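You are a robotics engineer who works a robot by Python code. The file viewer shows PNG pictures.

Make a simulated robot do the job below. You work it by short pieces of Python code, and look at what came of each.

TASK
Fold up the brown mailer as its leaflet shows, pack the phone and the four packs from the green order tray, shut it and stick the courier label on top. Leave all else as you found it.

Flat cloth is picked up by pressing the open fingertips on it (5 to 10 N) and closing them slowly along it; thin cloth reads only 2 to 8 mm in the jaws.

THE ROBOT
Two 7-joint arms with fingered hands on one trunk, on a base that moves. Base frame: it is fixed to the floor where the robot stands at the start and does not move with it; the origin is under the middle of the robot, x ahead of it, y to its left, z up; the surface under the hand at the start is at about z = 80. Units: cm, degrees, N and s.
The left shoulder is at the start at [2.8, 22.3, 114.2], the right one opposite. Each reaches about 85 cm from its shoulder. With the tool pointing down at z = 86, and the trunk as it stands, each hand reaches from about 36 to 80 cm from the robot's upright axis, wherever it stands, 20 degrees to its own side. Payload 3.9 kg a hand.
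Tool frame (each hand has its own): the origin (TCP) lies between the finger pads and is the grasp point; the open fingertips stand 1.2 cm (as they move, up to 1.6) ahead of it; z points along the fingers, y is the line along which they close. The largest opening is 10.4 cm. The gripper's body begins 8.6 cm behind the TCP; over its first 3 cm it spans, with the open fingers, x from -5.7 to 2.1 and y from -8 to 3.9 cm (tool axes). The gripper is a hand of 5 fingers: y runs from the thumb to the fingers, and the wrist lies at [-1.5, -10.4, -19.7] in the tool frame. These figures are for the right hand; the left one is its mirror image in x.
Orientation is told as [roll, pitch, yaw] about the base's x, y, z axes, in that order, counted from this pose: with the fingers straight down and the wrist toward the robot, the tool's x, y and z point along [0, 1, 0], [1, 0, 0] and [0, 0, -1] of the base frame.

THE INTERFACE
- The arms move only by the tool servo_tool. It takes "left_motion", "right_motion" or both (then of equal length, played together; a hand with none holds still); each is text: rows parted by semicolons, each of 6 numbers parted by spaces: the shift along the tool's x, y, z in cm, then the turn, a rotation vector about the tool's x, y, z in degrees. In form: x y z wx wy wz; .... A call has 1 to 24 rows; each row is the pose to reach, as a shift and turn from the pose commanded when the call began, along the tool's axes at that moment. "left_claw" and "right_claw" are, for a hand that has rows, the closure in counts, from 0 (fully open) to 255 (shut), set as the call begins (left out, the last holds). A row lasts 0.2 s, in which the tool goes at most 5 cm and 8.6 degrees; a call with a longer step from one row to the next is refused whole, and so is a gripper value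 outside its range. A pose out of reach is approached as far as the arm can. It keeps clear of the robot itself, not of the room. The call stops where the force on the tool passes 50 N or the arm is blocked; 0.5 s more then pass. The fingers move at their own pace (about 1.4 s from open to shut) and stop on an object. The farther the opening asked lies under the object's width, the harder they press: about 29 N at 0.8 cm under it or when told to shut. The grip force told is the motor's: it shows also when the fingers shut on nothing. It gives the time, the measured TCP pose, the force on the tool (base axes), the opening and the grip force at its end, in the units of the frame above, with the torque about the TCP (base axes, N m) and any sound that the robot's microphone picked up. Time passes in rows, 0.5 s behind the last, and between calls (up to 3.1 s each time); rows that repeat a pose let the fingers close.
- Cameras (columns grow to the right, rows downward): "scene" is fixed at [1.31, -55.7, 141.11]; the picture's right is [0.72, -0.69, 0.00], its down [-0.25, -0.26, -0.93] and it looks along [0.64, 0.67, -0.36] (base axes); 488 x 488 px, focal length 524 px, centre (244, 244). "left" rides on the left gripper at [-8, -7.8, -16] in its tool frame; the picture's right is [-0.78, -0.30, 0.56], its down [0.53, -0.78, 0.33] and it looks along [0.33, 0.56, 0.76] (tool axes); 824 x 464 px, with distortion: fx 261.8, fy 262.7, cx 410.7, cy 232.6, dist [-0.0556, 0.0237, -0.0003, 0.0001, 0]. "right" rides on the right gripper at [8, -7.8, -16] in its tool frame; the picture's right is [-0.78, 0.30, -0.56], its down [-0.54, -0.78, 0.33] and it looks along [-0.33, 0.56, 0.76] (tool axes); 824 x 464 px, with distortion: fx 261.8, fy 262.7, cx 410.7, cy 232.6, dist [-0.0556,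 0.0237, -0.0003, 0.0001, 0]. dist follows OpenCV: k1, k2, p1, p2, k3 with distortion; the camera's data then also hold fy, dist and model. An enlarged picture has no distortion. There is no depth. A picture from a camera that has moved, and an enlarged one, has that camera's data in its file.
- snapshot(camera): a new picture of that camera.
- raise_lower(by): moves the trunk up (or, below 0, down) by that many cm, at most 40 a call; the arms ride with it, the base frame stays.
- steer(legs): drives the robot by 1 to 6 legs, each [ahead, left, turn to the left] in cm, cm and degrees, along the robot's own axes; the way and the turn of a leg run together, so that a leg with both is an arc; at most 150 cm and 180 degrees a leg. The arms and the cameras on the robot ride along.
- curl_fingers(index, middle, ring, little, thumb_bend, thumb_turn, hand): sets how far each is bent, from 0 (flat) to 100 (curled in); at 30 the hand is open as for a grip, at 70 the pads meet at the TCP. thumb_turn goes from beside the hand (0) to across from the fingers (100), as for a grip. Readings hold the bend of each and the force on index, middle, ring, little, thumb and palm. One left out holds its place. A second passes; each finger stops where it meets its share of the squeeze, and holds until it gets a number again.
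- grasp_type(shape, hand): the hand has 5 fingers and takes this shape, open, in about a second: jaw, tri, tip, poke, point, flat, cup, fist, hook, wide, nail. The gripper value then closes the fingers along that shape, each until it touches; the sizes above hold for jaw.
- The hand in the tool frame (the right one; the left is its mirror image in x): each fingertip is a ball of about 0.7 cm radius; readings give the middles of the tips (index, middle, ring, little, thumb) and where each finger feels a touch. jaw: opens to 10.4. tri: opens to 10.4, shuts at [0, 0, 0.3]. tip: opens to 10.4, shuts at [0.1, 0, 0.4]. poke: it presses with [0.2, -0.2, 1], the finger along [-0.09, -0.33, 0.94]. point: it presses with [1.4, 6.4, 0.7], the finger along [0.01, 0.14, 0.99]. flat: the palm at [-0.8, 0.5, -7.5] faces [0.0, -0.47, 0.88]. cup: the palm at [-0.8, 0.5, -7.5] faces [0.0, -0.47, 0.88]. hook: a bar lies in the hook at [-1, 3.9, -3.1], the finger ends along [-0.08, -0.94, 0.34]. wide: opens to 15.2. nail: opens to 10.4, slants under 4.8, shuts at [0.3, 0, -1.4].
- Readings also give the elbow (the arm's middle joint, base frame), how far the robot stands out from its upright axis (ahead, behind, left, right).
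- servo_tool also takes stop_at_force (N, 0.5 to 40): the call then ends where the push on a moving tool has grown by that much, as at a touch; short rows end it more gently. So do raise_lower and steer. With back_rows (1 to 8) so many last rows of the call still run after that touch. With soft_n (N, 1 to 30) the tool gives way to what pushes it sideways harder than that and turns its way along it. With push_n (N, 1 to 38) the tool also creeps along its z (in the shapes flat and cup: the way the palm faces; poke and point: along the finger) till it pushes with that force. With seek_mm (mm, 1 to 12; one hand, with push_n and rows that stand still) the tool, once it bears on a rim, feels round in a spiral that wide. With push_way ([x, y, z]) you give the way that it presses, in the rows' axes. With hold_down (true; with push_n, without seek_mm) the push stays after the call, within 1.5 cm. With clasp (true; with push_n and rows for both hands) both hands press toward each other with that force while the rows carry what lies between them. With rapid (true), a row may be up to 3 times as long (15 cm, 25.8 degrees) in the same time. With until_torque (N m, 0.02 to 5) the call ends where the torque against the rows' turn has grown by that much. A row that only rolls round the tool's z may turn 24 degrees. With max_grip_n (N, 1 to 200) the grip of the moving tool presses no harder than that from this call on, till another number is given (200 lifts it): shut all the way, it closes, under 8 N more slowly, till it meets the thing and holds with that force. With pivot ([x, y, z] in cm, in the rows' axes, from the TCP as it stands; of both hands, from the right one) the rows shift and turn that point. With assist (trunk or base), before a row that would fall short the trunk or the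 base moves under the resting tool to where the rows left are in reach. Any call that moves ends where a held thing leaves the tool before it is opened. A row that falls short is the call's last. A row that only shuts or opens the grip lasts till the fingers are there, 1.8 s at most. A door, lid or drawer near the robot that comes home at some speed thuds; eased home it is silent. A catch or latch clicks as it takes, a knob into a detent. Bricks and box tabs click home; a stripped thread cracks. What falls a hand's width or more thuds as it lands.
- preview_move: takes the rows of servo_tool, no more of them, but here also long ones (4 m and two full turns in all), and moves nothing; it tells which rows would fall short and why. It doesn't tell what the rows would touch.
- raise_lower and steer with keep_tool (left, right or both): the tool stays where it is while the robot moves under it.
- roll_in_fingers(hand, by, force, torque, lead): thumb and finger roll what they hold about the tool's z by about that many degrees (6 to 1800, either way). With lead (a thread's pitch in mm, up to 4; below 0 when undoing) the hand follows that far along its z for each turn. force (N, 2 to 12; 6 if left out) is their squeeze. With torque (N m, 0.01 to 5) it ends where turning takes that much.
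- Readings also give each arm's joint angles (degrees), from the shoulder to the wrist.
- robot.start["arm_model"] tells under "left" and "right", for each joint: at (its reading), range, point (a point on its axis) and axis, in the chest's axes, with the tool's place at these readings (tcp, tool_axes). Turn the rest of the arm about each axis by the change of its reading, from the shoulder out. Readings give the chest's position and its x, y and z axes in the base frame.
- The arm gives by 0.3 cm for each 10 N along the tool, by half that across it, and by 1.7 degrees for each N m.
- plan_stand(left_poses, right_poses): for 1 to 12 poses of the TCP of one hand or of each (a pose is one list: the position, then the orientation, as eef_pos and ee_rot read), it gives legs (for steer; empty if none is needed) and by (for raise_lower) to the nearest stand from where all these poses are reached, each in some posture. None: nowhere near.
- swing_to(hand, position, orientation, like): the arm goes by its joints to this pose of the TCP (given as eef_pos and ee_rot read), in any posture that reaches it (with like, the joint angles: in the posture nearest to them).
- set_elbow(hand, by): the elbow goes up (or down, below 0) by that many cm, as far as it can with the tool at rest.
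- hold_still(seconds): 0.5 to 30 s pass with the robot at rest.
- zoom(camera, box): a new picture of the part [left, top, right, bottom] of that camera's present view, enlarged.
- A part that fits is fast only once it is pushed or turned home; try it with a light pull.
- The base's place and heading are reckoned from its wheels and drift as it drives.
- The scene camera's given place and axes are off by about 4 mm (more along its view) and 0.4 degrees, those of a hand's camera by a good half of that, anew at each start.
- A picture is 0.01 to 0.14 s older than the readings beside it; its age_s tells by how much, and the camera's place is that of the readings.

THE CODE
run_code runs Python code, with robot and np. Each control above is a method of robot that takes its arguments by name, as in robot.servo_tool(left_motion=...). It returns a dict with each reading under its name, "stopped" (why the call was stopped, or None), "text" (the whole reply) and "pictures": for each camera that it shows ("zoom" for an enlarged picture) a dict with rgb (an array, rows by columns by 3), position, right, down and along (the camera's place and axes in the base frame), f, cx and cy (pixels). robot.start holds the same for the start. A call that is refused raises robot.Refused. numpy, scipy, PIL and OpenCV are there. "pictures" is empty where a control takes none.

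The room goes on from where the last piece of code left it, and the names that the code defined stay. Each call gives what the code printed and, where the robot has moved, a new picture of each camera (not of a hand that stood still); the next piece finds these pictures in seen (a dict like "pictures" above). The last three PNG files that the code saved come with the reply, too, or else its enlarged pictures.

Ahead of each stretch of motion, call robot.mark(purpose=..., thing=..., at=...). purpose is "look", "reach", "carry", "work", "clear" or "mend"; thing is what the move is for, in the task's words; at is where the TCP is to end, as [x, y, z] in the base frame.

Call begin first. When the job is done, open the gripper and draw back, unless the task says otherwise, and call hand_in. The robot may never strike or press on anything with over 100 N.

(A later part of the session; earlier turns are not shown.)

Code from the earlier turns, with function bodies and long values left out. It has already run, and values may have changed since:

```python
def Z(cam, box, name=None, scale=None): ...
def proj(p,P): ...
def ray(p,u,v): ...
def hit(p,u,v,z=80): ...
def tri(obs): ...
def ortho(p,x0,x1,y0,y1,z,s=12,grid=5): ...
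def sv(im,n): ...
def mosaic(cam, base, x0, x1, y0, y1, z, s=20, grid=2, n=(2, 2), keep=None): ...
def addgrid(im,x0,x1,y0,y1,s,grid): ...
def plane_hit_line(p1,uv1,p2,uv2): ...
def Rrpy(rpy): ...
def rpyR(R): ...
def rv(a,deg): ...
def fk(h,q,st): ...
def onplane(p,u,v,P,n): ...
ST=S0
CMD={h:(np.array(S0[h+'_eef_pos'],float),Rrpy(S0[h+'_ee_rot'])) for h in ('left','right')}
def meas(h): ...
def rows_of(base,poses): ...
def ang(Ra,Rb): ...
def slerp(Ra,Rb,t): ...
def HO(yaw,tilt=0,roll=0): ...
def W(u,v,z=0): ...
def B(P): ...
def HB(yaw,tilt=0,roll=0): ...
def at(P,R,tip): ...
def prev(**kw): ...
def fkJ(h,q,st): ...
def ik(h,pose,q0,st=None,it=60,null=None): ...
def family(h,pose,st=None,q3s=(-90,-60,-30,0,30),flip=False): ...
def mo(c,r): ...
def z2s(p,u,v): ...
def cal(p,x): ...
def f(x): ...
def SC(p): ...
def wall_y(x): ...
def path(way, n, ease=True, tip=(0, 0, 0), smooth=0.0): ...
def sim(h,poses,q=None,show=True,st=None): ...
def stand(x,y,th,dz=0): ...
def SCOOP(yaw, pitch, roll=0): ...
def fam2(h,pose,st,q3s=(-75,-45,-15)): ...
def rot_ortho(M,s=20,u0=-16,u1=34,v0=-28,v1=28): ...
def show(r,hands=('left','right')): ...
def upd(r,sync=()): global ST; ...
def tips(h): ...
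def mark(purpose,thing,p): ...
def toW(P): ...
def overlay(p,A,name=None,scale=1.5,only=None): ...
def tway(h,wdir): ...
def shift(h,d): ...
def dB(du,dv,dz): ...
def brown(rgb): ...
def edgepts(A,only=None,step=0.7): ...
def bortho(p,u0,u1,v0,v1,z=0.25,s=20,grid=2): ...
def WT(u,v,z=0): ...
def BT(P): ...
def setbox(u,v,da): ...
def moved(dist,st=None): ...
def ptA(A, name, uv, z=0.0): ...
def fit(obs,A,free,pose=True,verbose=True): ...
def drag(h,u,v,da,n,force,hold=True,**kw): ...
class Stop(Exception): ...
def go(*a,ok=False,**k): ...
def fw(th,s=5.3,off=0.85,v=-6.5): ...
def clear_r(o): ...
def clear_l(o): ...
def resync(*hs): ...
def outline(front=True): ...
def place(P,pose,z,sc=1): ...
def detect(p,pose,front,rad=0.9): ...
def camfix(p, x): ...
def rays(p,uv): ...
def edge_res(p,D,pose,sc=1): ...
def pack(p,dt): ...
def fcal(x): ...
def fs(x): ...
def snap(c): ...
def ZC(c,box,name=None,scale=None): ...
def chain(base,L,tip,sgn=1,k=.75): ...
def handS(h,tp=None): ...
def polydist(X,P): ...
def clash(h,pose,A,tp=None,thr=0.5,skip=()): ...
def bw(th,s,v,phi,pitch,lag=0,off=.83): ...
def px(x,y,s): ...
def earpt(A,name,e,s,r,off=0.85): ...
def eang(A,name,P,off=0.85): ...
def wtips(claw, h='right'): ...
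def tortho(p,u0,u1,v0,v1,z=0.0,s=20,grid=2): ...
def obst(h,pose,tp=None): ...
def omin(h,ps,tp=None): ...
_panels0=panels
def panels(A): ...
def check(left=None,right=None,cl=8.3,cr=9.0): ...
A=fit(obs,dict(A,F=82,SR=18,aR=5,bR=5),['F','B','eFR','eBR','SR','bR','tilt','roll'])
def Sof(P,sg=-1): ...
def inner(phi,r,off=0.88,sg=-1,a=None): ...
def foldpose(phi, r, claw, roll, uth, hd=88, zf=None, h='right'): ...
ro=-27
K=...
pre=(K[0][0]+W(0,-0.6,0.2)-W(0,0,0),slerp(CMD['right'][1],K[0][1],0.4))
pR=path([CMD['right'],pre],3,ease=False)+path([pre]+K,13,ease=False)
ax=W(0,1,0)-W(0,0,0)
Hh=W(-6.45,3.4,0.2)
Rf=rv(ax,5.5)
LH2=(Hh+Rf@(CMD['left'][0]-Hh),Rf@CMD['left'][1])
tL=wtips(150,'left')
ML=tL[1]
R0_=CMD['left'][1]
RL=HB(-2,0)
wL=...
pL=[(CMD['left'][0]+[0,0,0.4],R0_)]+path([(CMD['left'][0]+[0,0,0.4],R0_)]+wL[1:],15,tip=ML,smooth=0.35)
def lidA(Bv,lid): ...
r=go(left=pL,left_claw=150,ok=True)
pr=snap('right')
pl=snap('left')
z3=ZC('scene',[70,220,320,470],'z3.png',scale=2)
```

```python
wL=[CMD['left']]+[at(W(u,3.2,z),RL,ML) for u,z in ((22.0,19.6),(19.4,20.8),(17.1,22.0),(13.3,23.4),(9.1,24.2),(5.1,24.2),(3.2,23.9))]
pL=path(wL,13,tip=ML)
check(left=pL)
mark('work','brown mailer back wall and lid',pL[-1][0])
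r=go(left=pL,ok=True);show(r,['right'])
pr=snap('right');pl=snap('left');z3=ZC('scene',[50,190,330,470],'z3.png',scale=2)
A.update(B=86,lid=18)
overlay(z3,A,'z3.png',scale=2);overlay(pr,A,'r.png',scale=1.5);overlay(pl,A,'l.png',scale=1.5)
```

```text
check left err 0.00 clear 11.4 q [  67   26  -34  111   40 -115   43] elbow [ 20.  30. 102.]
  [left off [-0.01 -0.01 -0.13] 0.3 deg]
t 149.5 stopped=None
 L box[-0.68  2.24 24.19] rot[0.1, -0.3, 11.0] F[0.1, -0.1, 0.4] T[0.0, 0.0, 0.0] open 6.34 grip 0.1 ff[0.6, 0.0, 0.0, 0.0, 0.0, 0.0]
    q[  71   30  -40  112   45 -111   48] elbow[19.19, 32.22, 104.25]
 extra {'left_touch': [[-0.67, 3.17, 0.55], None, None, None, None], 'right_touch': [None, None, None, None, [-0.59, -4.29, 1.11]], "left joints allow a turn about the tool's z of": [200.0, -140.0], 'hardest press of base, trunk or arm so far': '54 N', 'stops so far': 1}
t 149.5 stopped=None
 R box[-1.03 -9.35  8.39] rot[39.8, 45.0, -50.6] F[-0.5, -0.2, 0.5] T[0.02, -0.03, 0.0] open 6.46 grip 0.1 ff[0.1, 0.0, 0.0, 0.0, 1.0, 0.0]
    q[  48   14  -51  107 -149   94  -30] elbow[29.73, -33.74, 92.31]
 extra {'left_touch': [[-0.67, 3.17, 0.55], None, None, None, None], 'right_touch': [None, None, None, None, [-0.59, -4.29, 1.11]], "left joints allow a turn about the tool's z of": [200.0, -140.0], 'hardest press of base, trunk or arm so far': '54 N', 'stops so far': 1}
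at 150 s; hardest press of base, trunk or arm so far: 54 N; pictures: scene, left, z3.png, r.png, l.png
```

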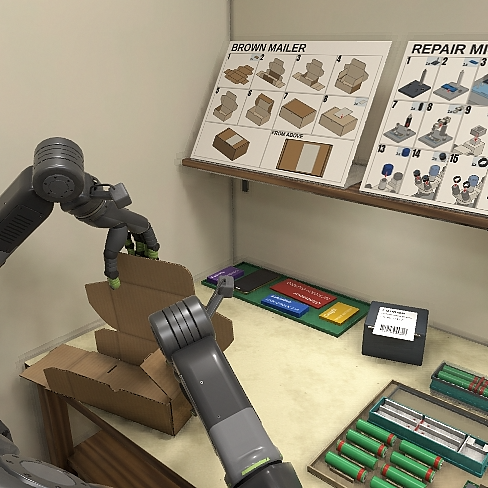

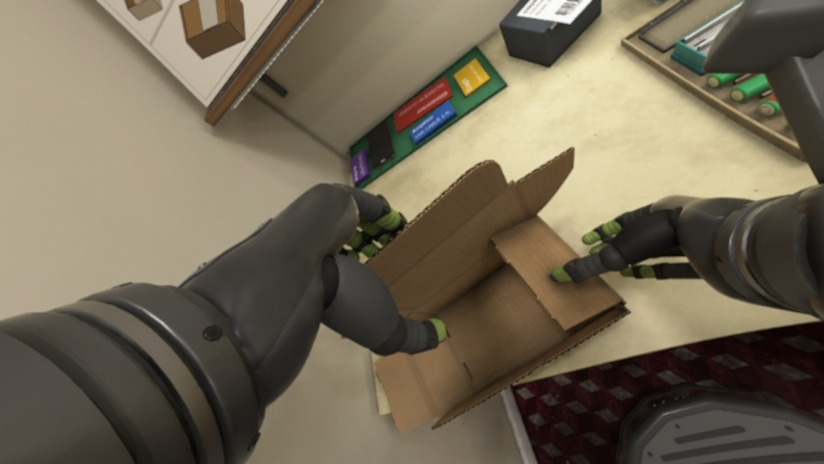

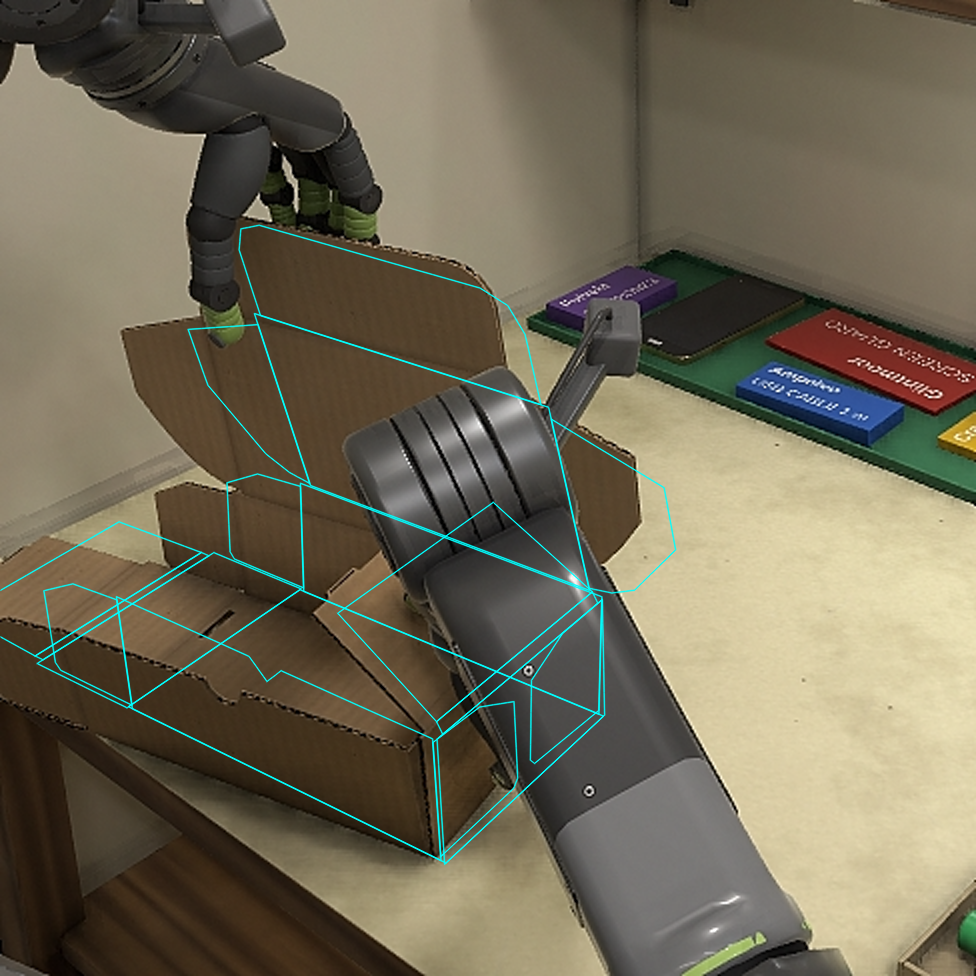

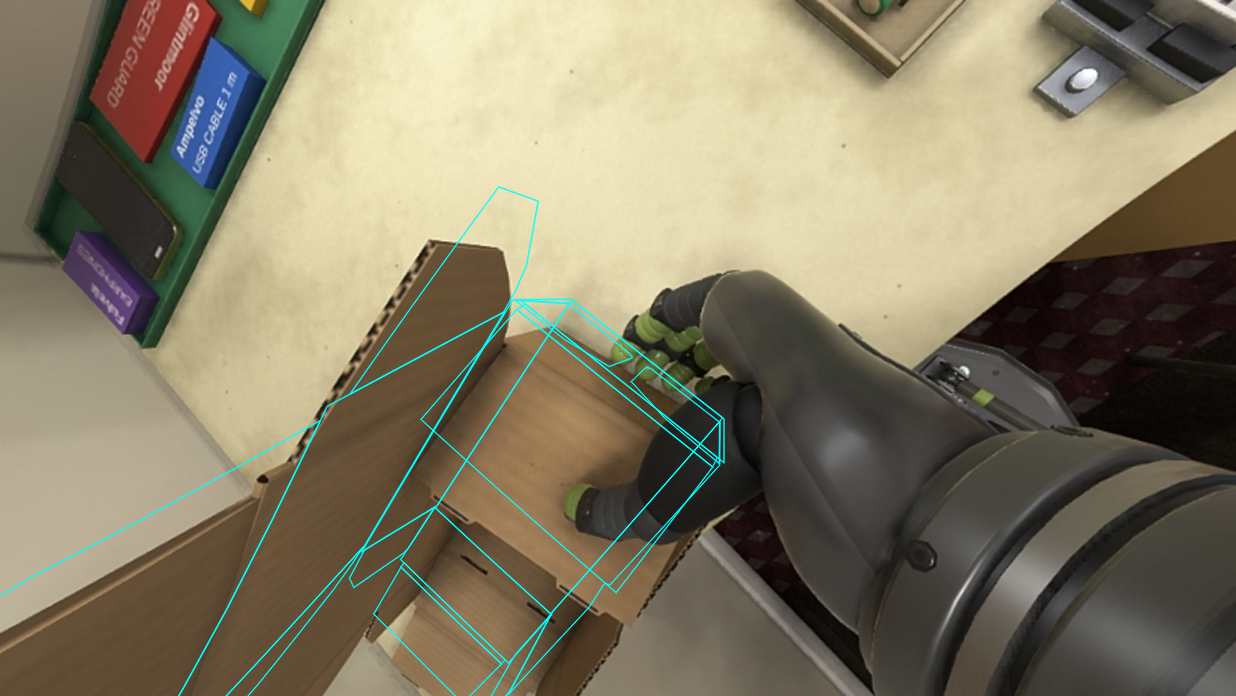

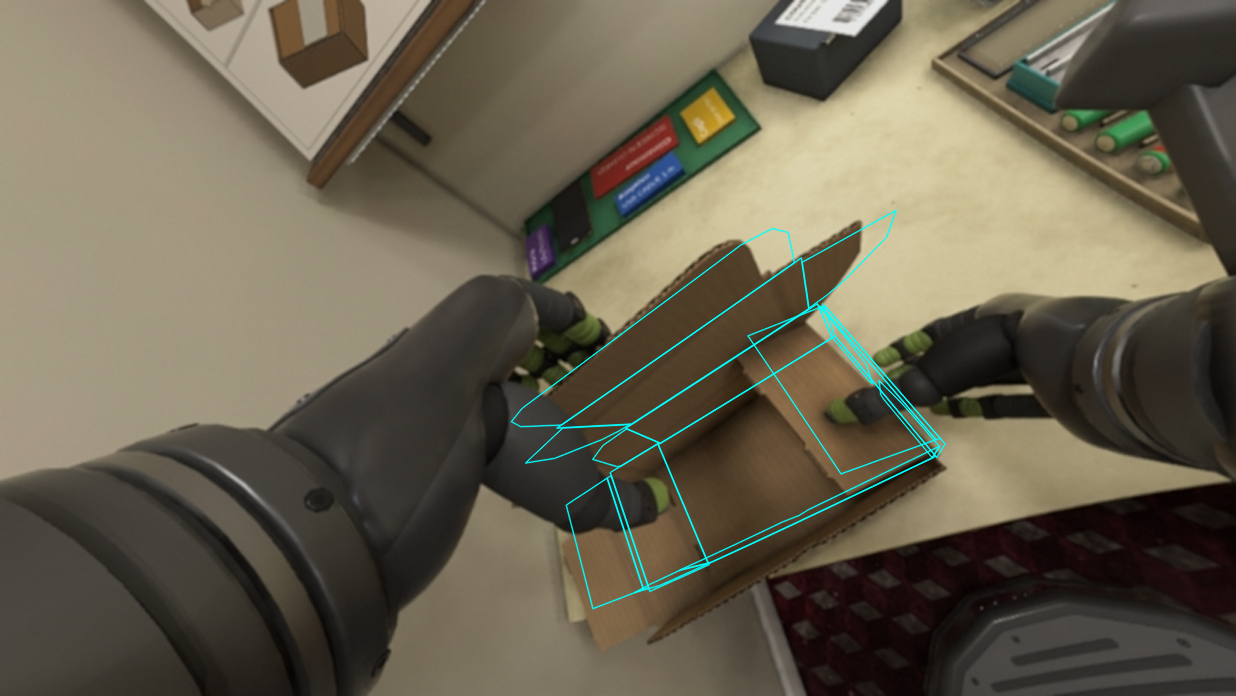

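```python
zl=ZC('left',[370,130,680,440],'z1.png',scale=1.6)
zr=ZC('right',[150,140,520,464],'z2.png',scale=1.6)
z3=ZC('scene',[10,240,240,470],'z3.png',scale=2.2)
```

```text
at 150 s; hardest press of base, trunk or arm so far: 54 N; pictures: z1.png, z2.png, z3.png
```

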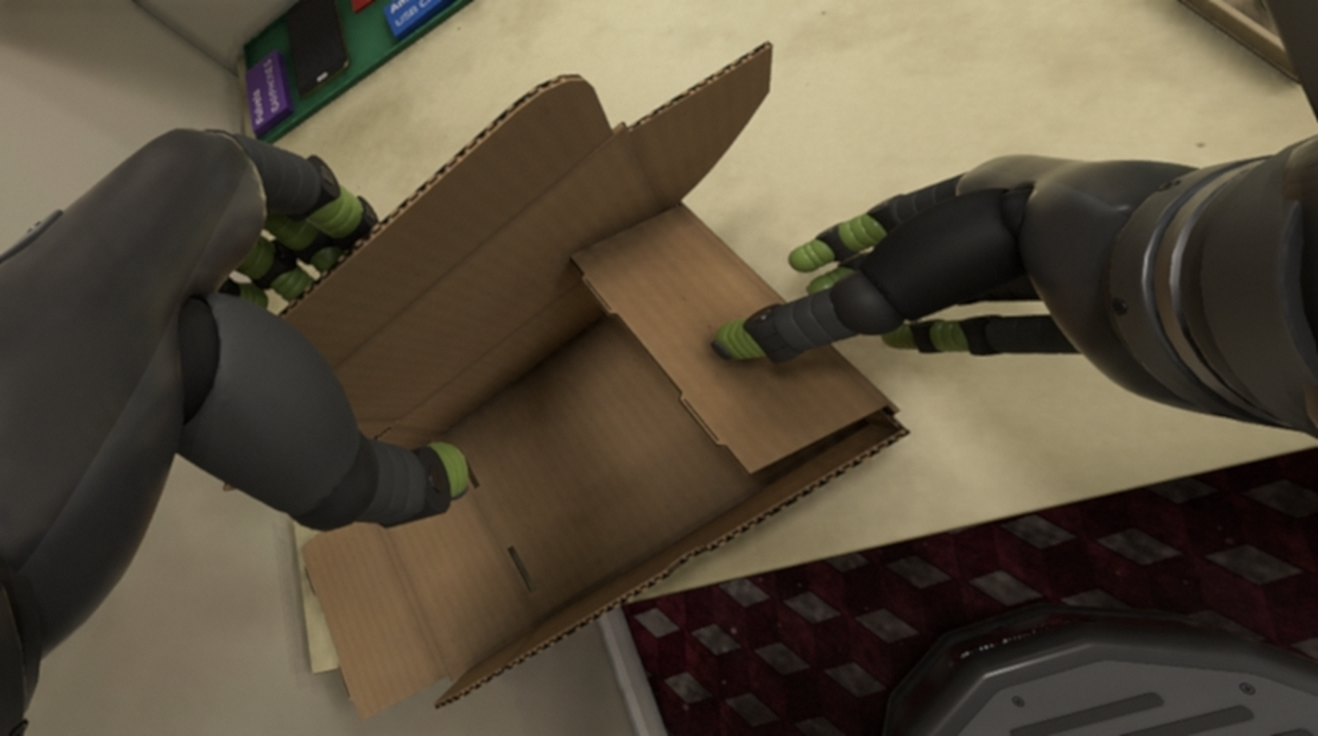

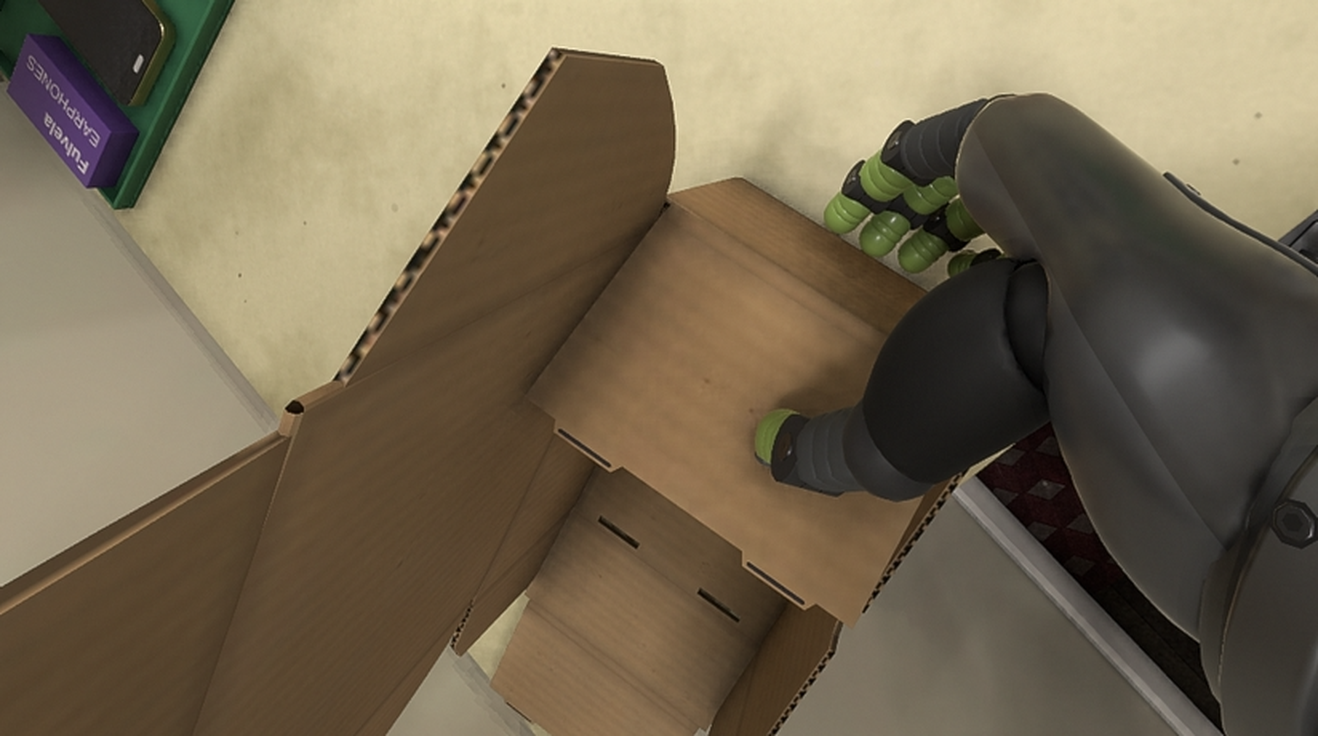

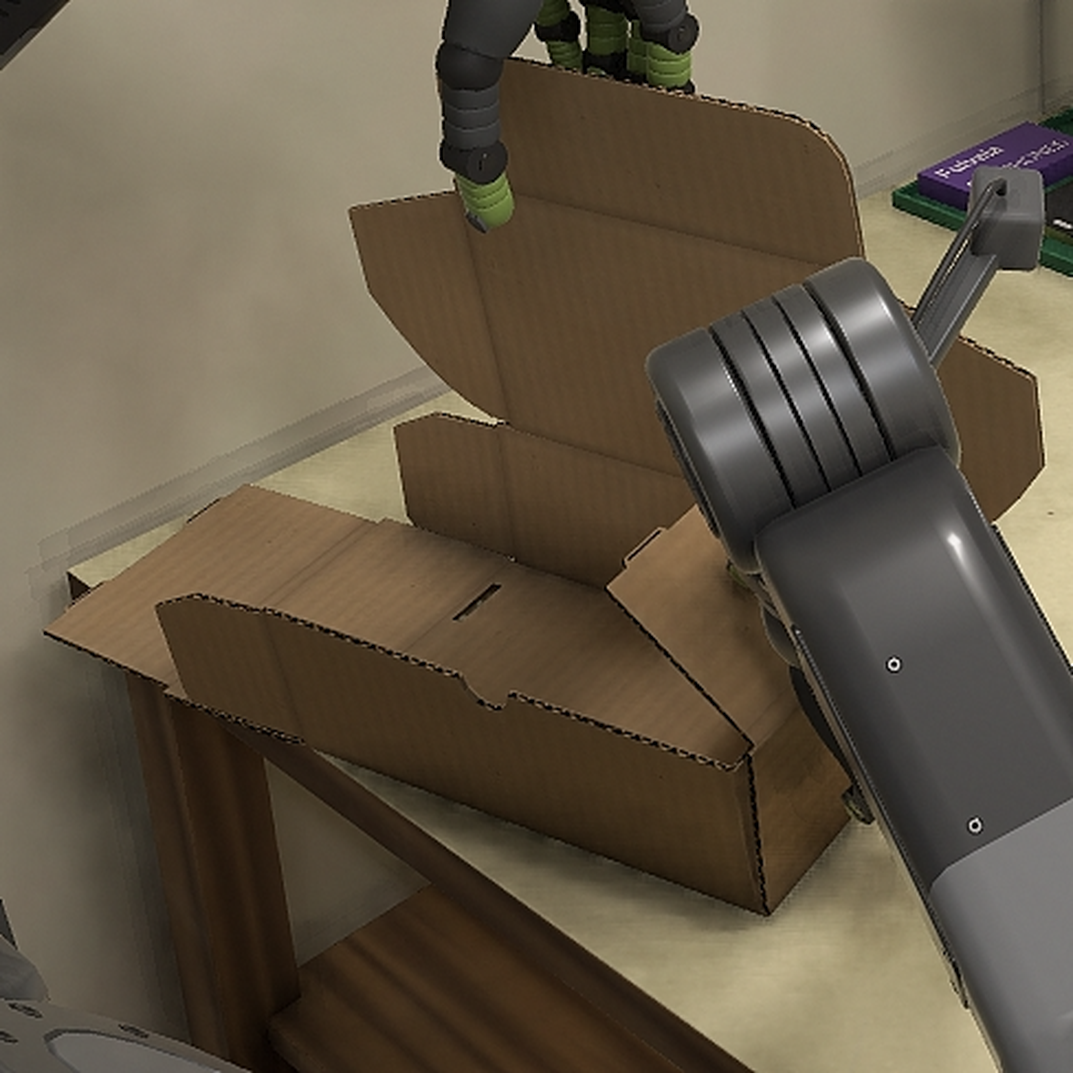

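```python
s=1.6;s3=2.2
obs=[(zl,'IR',(-5.85,-25.5),px(752,473,s)),(zl,'IR',(5.85,-25.5),px(571,258,s)),(zl,'SR',(-6.55,-17.95),px(898,411,s)),(zl,'F',(-13.45,-10.5),px(907,431,s)),(zl,'dR',(23,-15.85),px(769,45,s)),(zl,'lid',(25.9,-9.72),px(622,125,s)),(zl,'base',(-3.37,10.13),px(522,568,s)),(zl,'IL',(-5.85,25.5),px(361,718,s)),(zl,'eFL',(-11.65,16.45),px(438,706,s)),
(zr,'IR',(5.85,-25.5),px(528,397,s)),(zr,'IR',(-5.85,-25.5),px(853,624,s)),(zr,'SR',(6.55,-17.95),px(668,197,s)),(zr,'base',(6.45,-10.8),px(738,180,s)),(zr,'dR',(23,-15.85),px(558,52,s)),(zr,'lid',(25.9,-9.72),px(295,407,s)),(zr,'base',(3.37,10.13),px(618,532,s)),(zr,'base',(-3.37,10.13),px(718,605,s)),
(z3,'IR',(-5.85,-25.5),px(608,587,s3)),(z3,'F',(-13.45,-10.5),px(735,768,s3)),(z3,'base',(-6.45,-10.8),px(768,912,s3)),(z3,'dL',(23,15.85),px(350,209,s3)),(z3,'dR',(23,-15.85),px(1035,376,s3)),(z3,'eBL',(11.65,16.45),px(394,426,s3)),(z3,'eFL',(-11.65,16.45),px(157,604,s3)),(z3,'IL',(-5.85,25.5),px(45,633,s3)),(z3,'IL',(5.85,25.5),px(247,485,s3))]
A=fit(obs,A,['F','B','lid','SR','aR','bR','tilt','roll'])
print(B(tips('right')).round(2),B(tips('left')).round(2),B(CMD['right'][0]),B(CMD['left'][0]))
overlay(z3,A,'z3.png',scale=2.2);overlay(zr,A,'z2.png',scale=1.6)
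```

```text
box at [-7.39  1.78] turn 13.7 {'F': np.float64(82.8), 'B': np.float64(90.0), 'lid': np.float64(5.8), 'SR': np.float64(89.4), 'aR': np.float64(51.5), 'bR': np.float64(-0.0), 'tilt': np.float64(-1.3), 'roll': np.float64(0.1)} res [0.33 0.26 0.26 0.36 0.45 0.23 0.11 0.25 0.45 0.44 0.14 0.14 0.34 0.15
 0.68 0.58 0.48 0.1  0.5  0.51 0.35 0.46 0.44 0.17 0.33 0.42]
[[  0.9  -13.29   5.55]
 [ -0.56 -13.03   4.85]
 [ -2.16 -13.11   4.25]
 [ -4.   -13.67   4.32]
 [ -1.73  -8.01  11.09]] [[ 4.44 -0.39 23.82]
 [ 4.64  1.19 23.79]
 [ 5.01  2.82 24.19]
 [ 5.47  4.2  25.41]
 [-3.01  1.14 23.81]] [ -1.08275906 -10.96931285   8.3824518 ] [ 0.78413294  0.64741646 24.31891892]
at 150 s; hardest press of base, trunk or arm so far: 54 N; pictures: z3.png, z2.png
```

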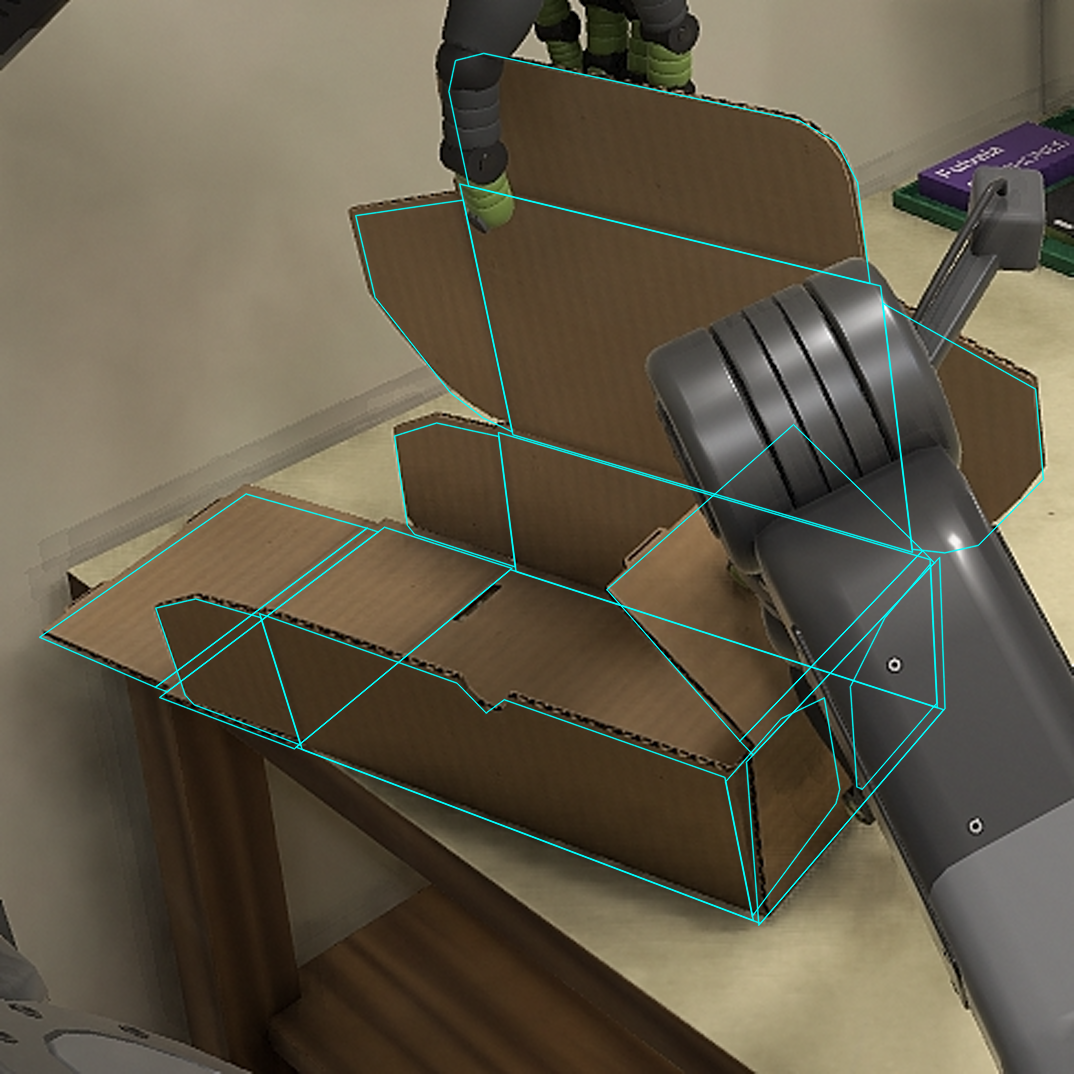

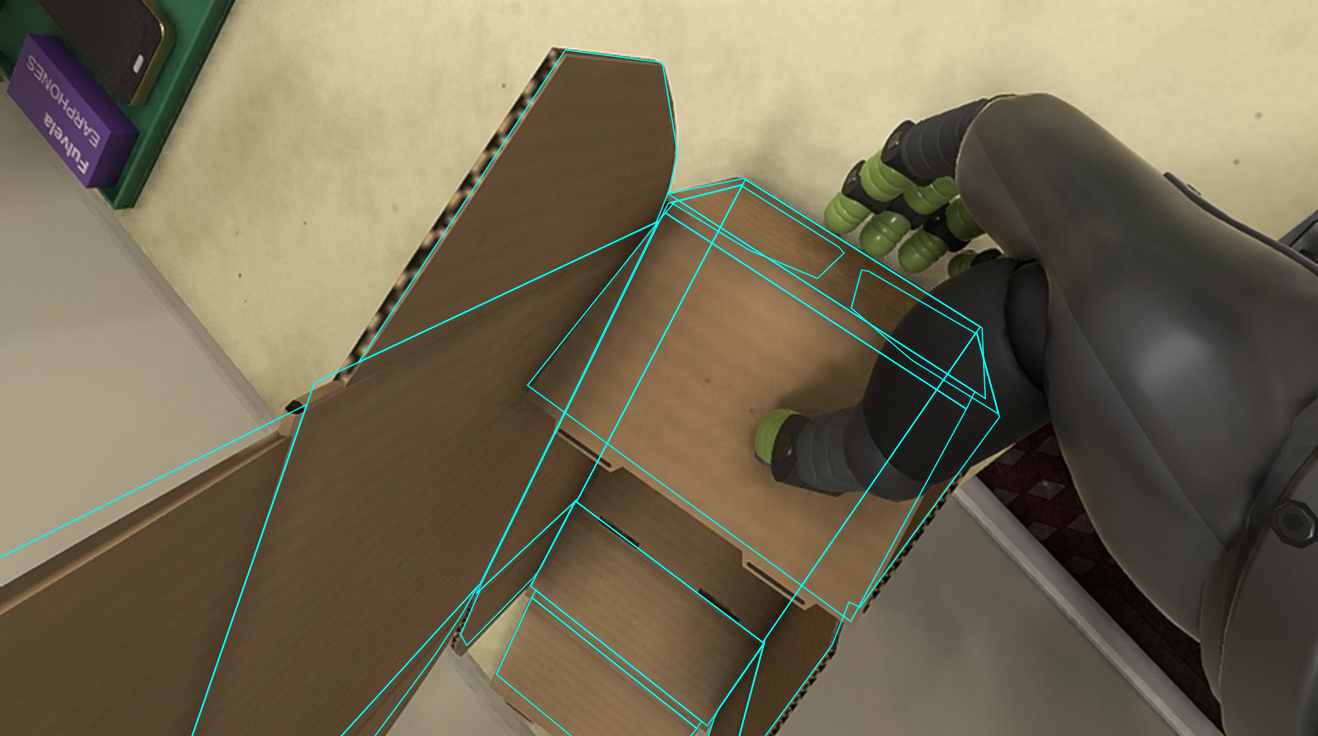

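```python
def panels(A):
    out=_panels0(A);t=A.get('tilt',0.0);ro=A.get('roll',0.0);z=A.get('z',0.0)
    if t or ro or z:
        R=rv([1,0,0],ro)@rv([0,1,0],t);c=np.array([0,0,0.07])
        out={n:(P-c)@R.T+c+[0,0,z] for n,P in out.items()}
    return out
A['aR']=28;A['bR']=28
A=fit(obs,A,['F','B','lid','SR','bR','tilt','roll','z'])
A2=fit([o for o in obs if o[0] is not zl],A,['F','B','lid','SR','bR','tilt','roll','z'])
A=A2
print(B(tips('right')).round(2),B(CMD['right'][0]),B(meas('right')[0]))
overlay(z3,A,'z3.png',scale=2.2);overlay(zr,A,'z2.png',scale=1.6);overlay(zl,A,'z1.png',scale=1.6)
```

```text
box at [-7.29  1.61] turn 13.9 {'F': np.float64(83.3), 'B': np.float64(89.4), 'lid': np.float64(7.2), 'SR': np.float64(89.6), 'bR': np.float64(28.1), 'tilt': np.float64(-2.7), 'roll': np.float64(-0.1), 'z': np.float64(0.3)} res [0.08 0.21 0.11 0.02 0.17 0.07 0.1  0.26 0.34 0.19 0.14 0.28 0.2  0.09
 0.08 0.22 0.29 0.23 0.26 0.14 0.07 0.11 0.01 0.04 0.18 0.04]
box at [-7.31  1.62] turn 13.9 {'F': np.float64(84.3), 'B': np.float64(89.2), 'lid': np.float64(7.6), 'SR': np.float64(89.4), 'bR': np.float64(28.5), 'tilt': np.float64(-2.5), 'roll': np.float64(-0.1), 'z': np.float64(0.3)} res [0.21 0.12 0.29 0.18 0.11 0.06 0.16 0.21 0.19 0.17 0.14 0.07 0.1  0.04
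 0.11 0.24 0.09]
[[  0.82 -13.12   5.55]
 [ -0.64 -12.85   4.85]
 [ -2.25 -12.92   4.25]
 [ -4.09 -13.48   4.32]
 [ -1.79  -7.83  11.09]] [ -1.15786135 -10.78957166   8.3824518 ] [ -0.86538069 -10.66392907   8.39      ]
at 150 s; hardest press of base, trunk or arm so far: 54 N; pictures: z3.png, z2.png, z1.png
```

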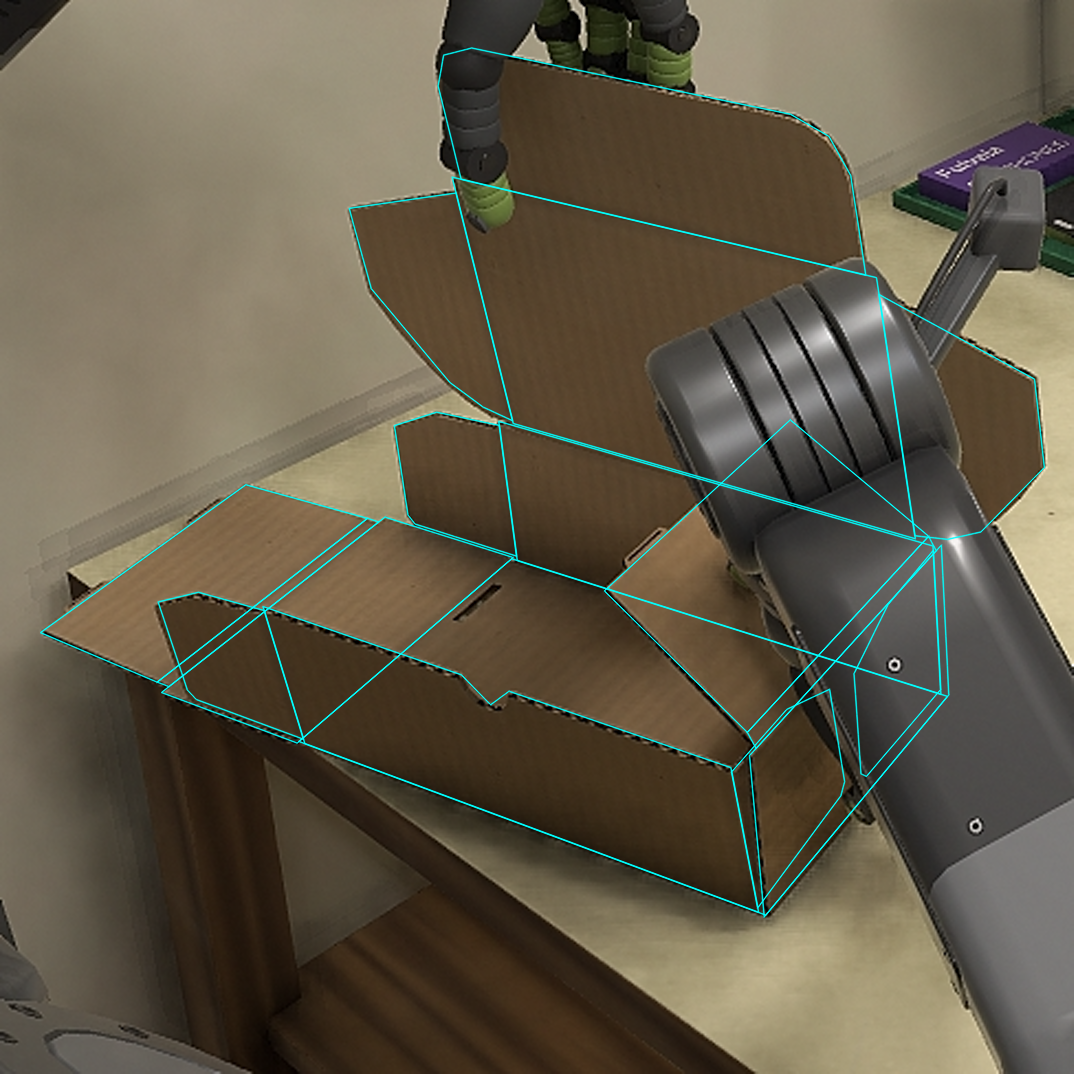

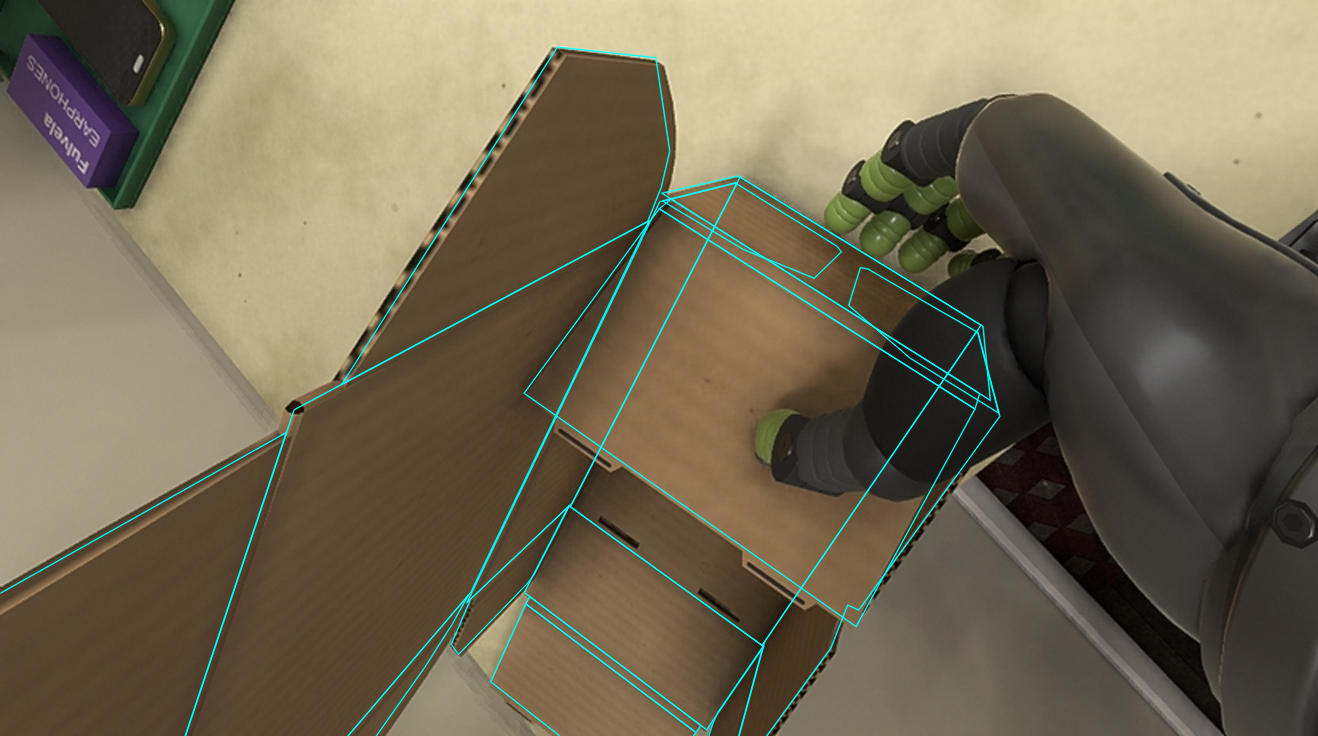

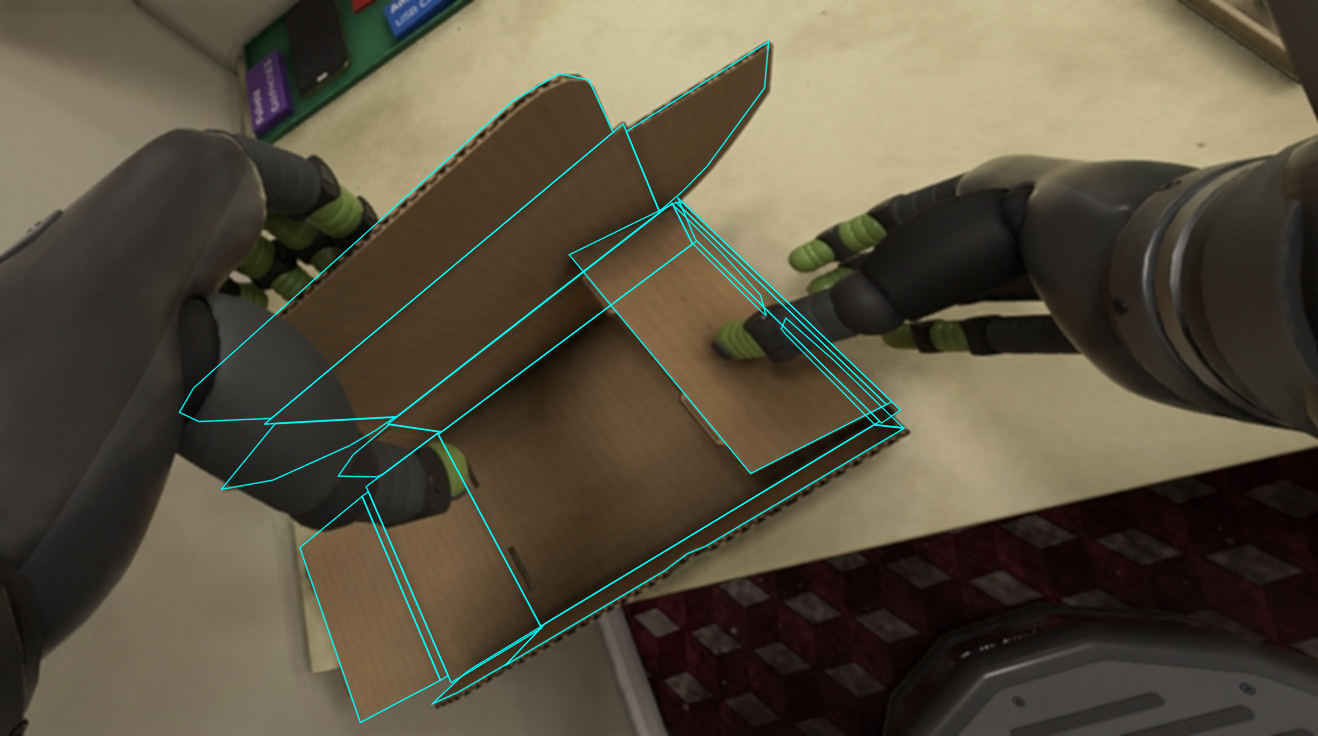

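```python
resync('right')
K=[];ts=[]
for phi,r_,claw,uth,t in ((80,3.9,158,-1.5,0.6),(103,3.5,173,-1.2,0.95),(140,2.7,202,-0.6,1.7),(165,2.6,222,-0.2,2.2),(180,2.7,235,0,2.6)):
    ps,p,X,t_=foldpose(phi,r_,claw,-27,uth,hd=83);K.append(ps);ts.append(t)
    print(phi,'pitch %.0f'%p,B(ps[0]).round(1),X.round(1).tolist(),clash('right',ps,dict(A,tilt=0,z=0,roll=0,SR=90,aR=phi/2,bR=phi/2),t_,thr=0.3,skip=('eFR','eBR')))
def timed(K,ts,dt=0.2):
    out=[]
    for t in np.arange(dt,ts[-1]+1e-6,dt):
        i=min(np.searchsorted(ts,t-1e-9)-1,len(ts)-2);i=max(i,0);f=(t-ts[i])/(ts[i+1]-ts[i])
        out.append((K[i][0]+(K[i+1][0]-K[i][0])*f,slerp(K[i][1],K[i+1][1],f)))
    return out
pR=timed([CMD['right']]+K,[0]+ts);pR+=[pR[-1]]*2
pL=path([CMD['left'],shift('left',W(1.3,0,0)-W(0,0,0))],4);pL+=[pL[-1]]*(len(pR)-4)
check(left=pL,right=pR)
mark('work','brown mailer right inner wall',pR[-1][0])
r=go(left=pL,right=pR,right_claw=255,max_grip_n=12,ok=True)
print(r['text'][-600:])
print(B(tips('right')).round(2))
A.update(tilt=0,z=0,roll=0,aR=90,bR=90,SR=90)
zl=ZC('left',[430,170,680,370],'z1.png',scale=1.6)
zr=ZC('right',[200,140,520,420],'z2.png',scale=1.6)
z3=ZC('scene',[10,240,240,470],'z3.png',scale=2)
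```

```text
80 pitch 42 [-0.6 -9.5  7.1] [[1.1, -11.9, 4.7], [-0.5, -11.6, 4.0], [-2.1, -11.9, 3.5]] SR/index 0.3 SR/middle -0.0 SR/ring 0.2 IR/thumb 0.0
103 pitch 51 [-0.6 -9.5  6.2] [[0.7, -11.9, 4.4], [-0.8, -11.6, 3.7], [-2.5, -11.8, 3.1]] SR/index 0.3 SR/middle -0.0 SR/ring 0.2 IR/thumb 0.0
140 pitch 57 [ -0.4 -10.    5.1] [[0.7, -11.9, 4.0], [-0.8, -11.6, 3.2], [-2.5, -11.8, 2.8]] SR/index 0.2 SR/middle -0.0 SR/ring 0.1 IR/thumb 0.0
165 pitch 64 [ -0.1 -10.4   4.7] [[0.7, -11.9, 4.0], [-0.8, -11.6, 3.2], [-2.4, -11.7, 2.8]] SR/index 0.2 SR/middle -0.0 SR/ring 0.1 IR/thumb -0.0
180 pitch 68 [ -0.  -10.7   4.4] [[0.8, -11.9, 3.9], [-0.7, -11.7, 3.2], [-2.4, -11.7, 2.7]] SR/index 0.2 SR/middle 0.0 SR/ring 0.1 rR/thumbM 0.2 IR/thumbM 0.2 IR/thumb -0.0
  check left err 0.01 clear 9.3 q [  72   30  -41  108   45 -109   46] elbow [ 19.  32. 105.]
  check right err 0.02 clear 20.5 q [  57    2  -65   90 -161  112  -25] elbow [ 31. -26.  95.]
  [left resynced; off by [ 0.02 -0.06 -0.02]]
  [right resynced; off by [-0.47  0.3   0.46]]
t 152.3 stopped=stopped in row 12 (right hand): the held thing left the tool; the commanded pose is now the measured one
 L box[ 2.05  0.76 24.3 ] rot[0.1, -0.3, 10.9] F[0.2, 0.0, -0.3] T[-0.01, -0.02, 0.02] open 6.36 grip 0.1 ff[0.4, 0.0, 0.1, 0.1, 0.0, 0.1]
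    q[  76   34  -47  109   50 -105   50] elbow[18.34, 33.39, 106.65]
 R box[ -0.38 -10.25   4.88] rot[30.0, 25.6, -63.9] F[0.6, -0.3, 1.3] T[-0.03, -0.01, -0.05] open 3.39 grip 9.7 ff[3.9, 0.0, 0.2, 0.1, 3.9, 0.0]
    q[  70   10  -81   95 -141  100  -10] elbow[35.88, -29.28, 101.41]
 extra {'left_touch': [[-0.79, 3.25, 0.53], None, None, None, None], 'right_touch': [[0.58, 1.32, 0.62], None, None, None, [0.04, -2.15, 0.41]], "left joints allow a turn about the tool's z of": [160.0, -140.0], "right joints allow a turn about the tool's z of": [210.0, -60.0], 'hardest press of base, trunk or arm so far': '54 N', 'stops so far': 1, 'stopped in row 12 (right hand)': 'the held thing left the tool; the commanded pose is now the measured one'}
4, -9.9]
right_elbow: [35.88, -29.28, 101.41]
left joints allow a turn about the tool's z of: [160.0, -140.0]
right joints allow a turn about the tool's z of: [210.0, -60.0]
trunk travel left (down, up): [-25.8, 13.3]
robot x, y, heading: [-2.23, -10.77, 12.6]
stands out: [58.9, 38.9, 46.9, 31.6]
chest position: [-3.07, -11.22, 114.34]
chest axes: [[0.9734, 0.2189, -0.0668], [-0.2195, 0.9756, -0.0007], [0.065, 0.0153, 0.9978]]
hardest press of base, trunk or arm so far: 54 N
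stops so far: 1
stopped in row 12 (right hand): the held thing left the tool; the commanded pose is now the measured one
[[  0.55 -11.69   4.15]
 [ -0.98 -12.06   3.15]
 [ -2.6  -12.03   2.63]
 [ -4.26 -14.2    2.11]
 [ -0.51  -7.75   5.78]]
at 153 s; hardest press of base, trunk or arm so far: 54 N; pictures: scene, right, left, z1.png, z2.png, z3.png
```

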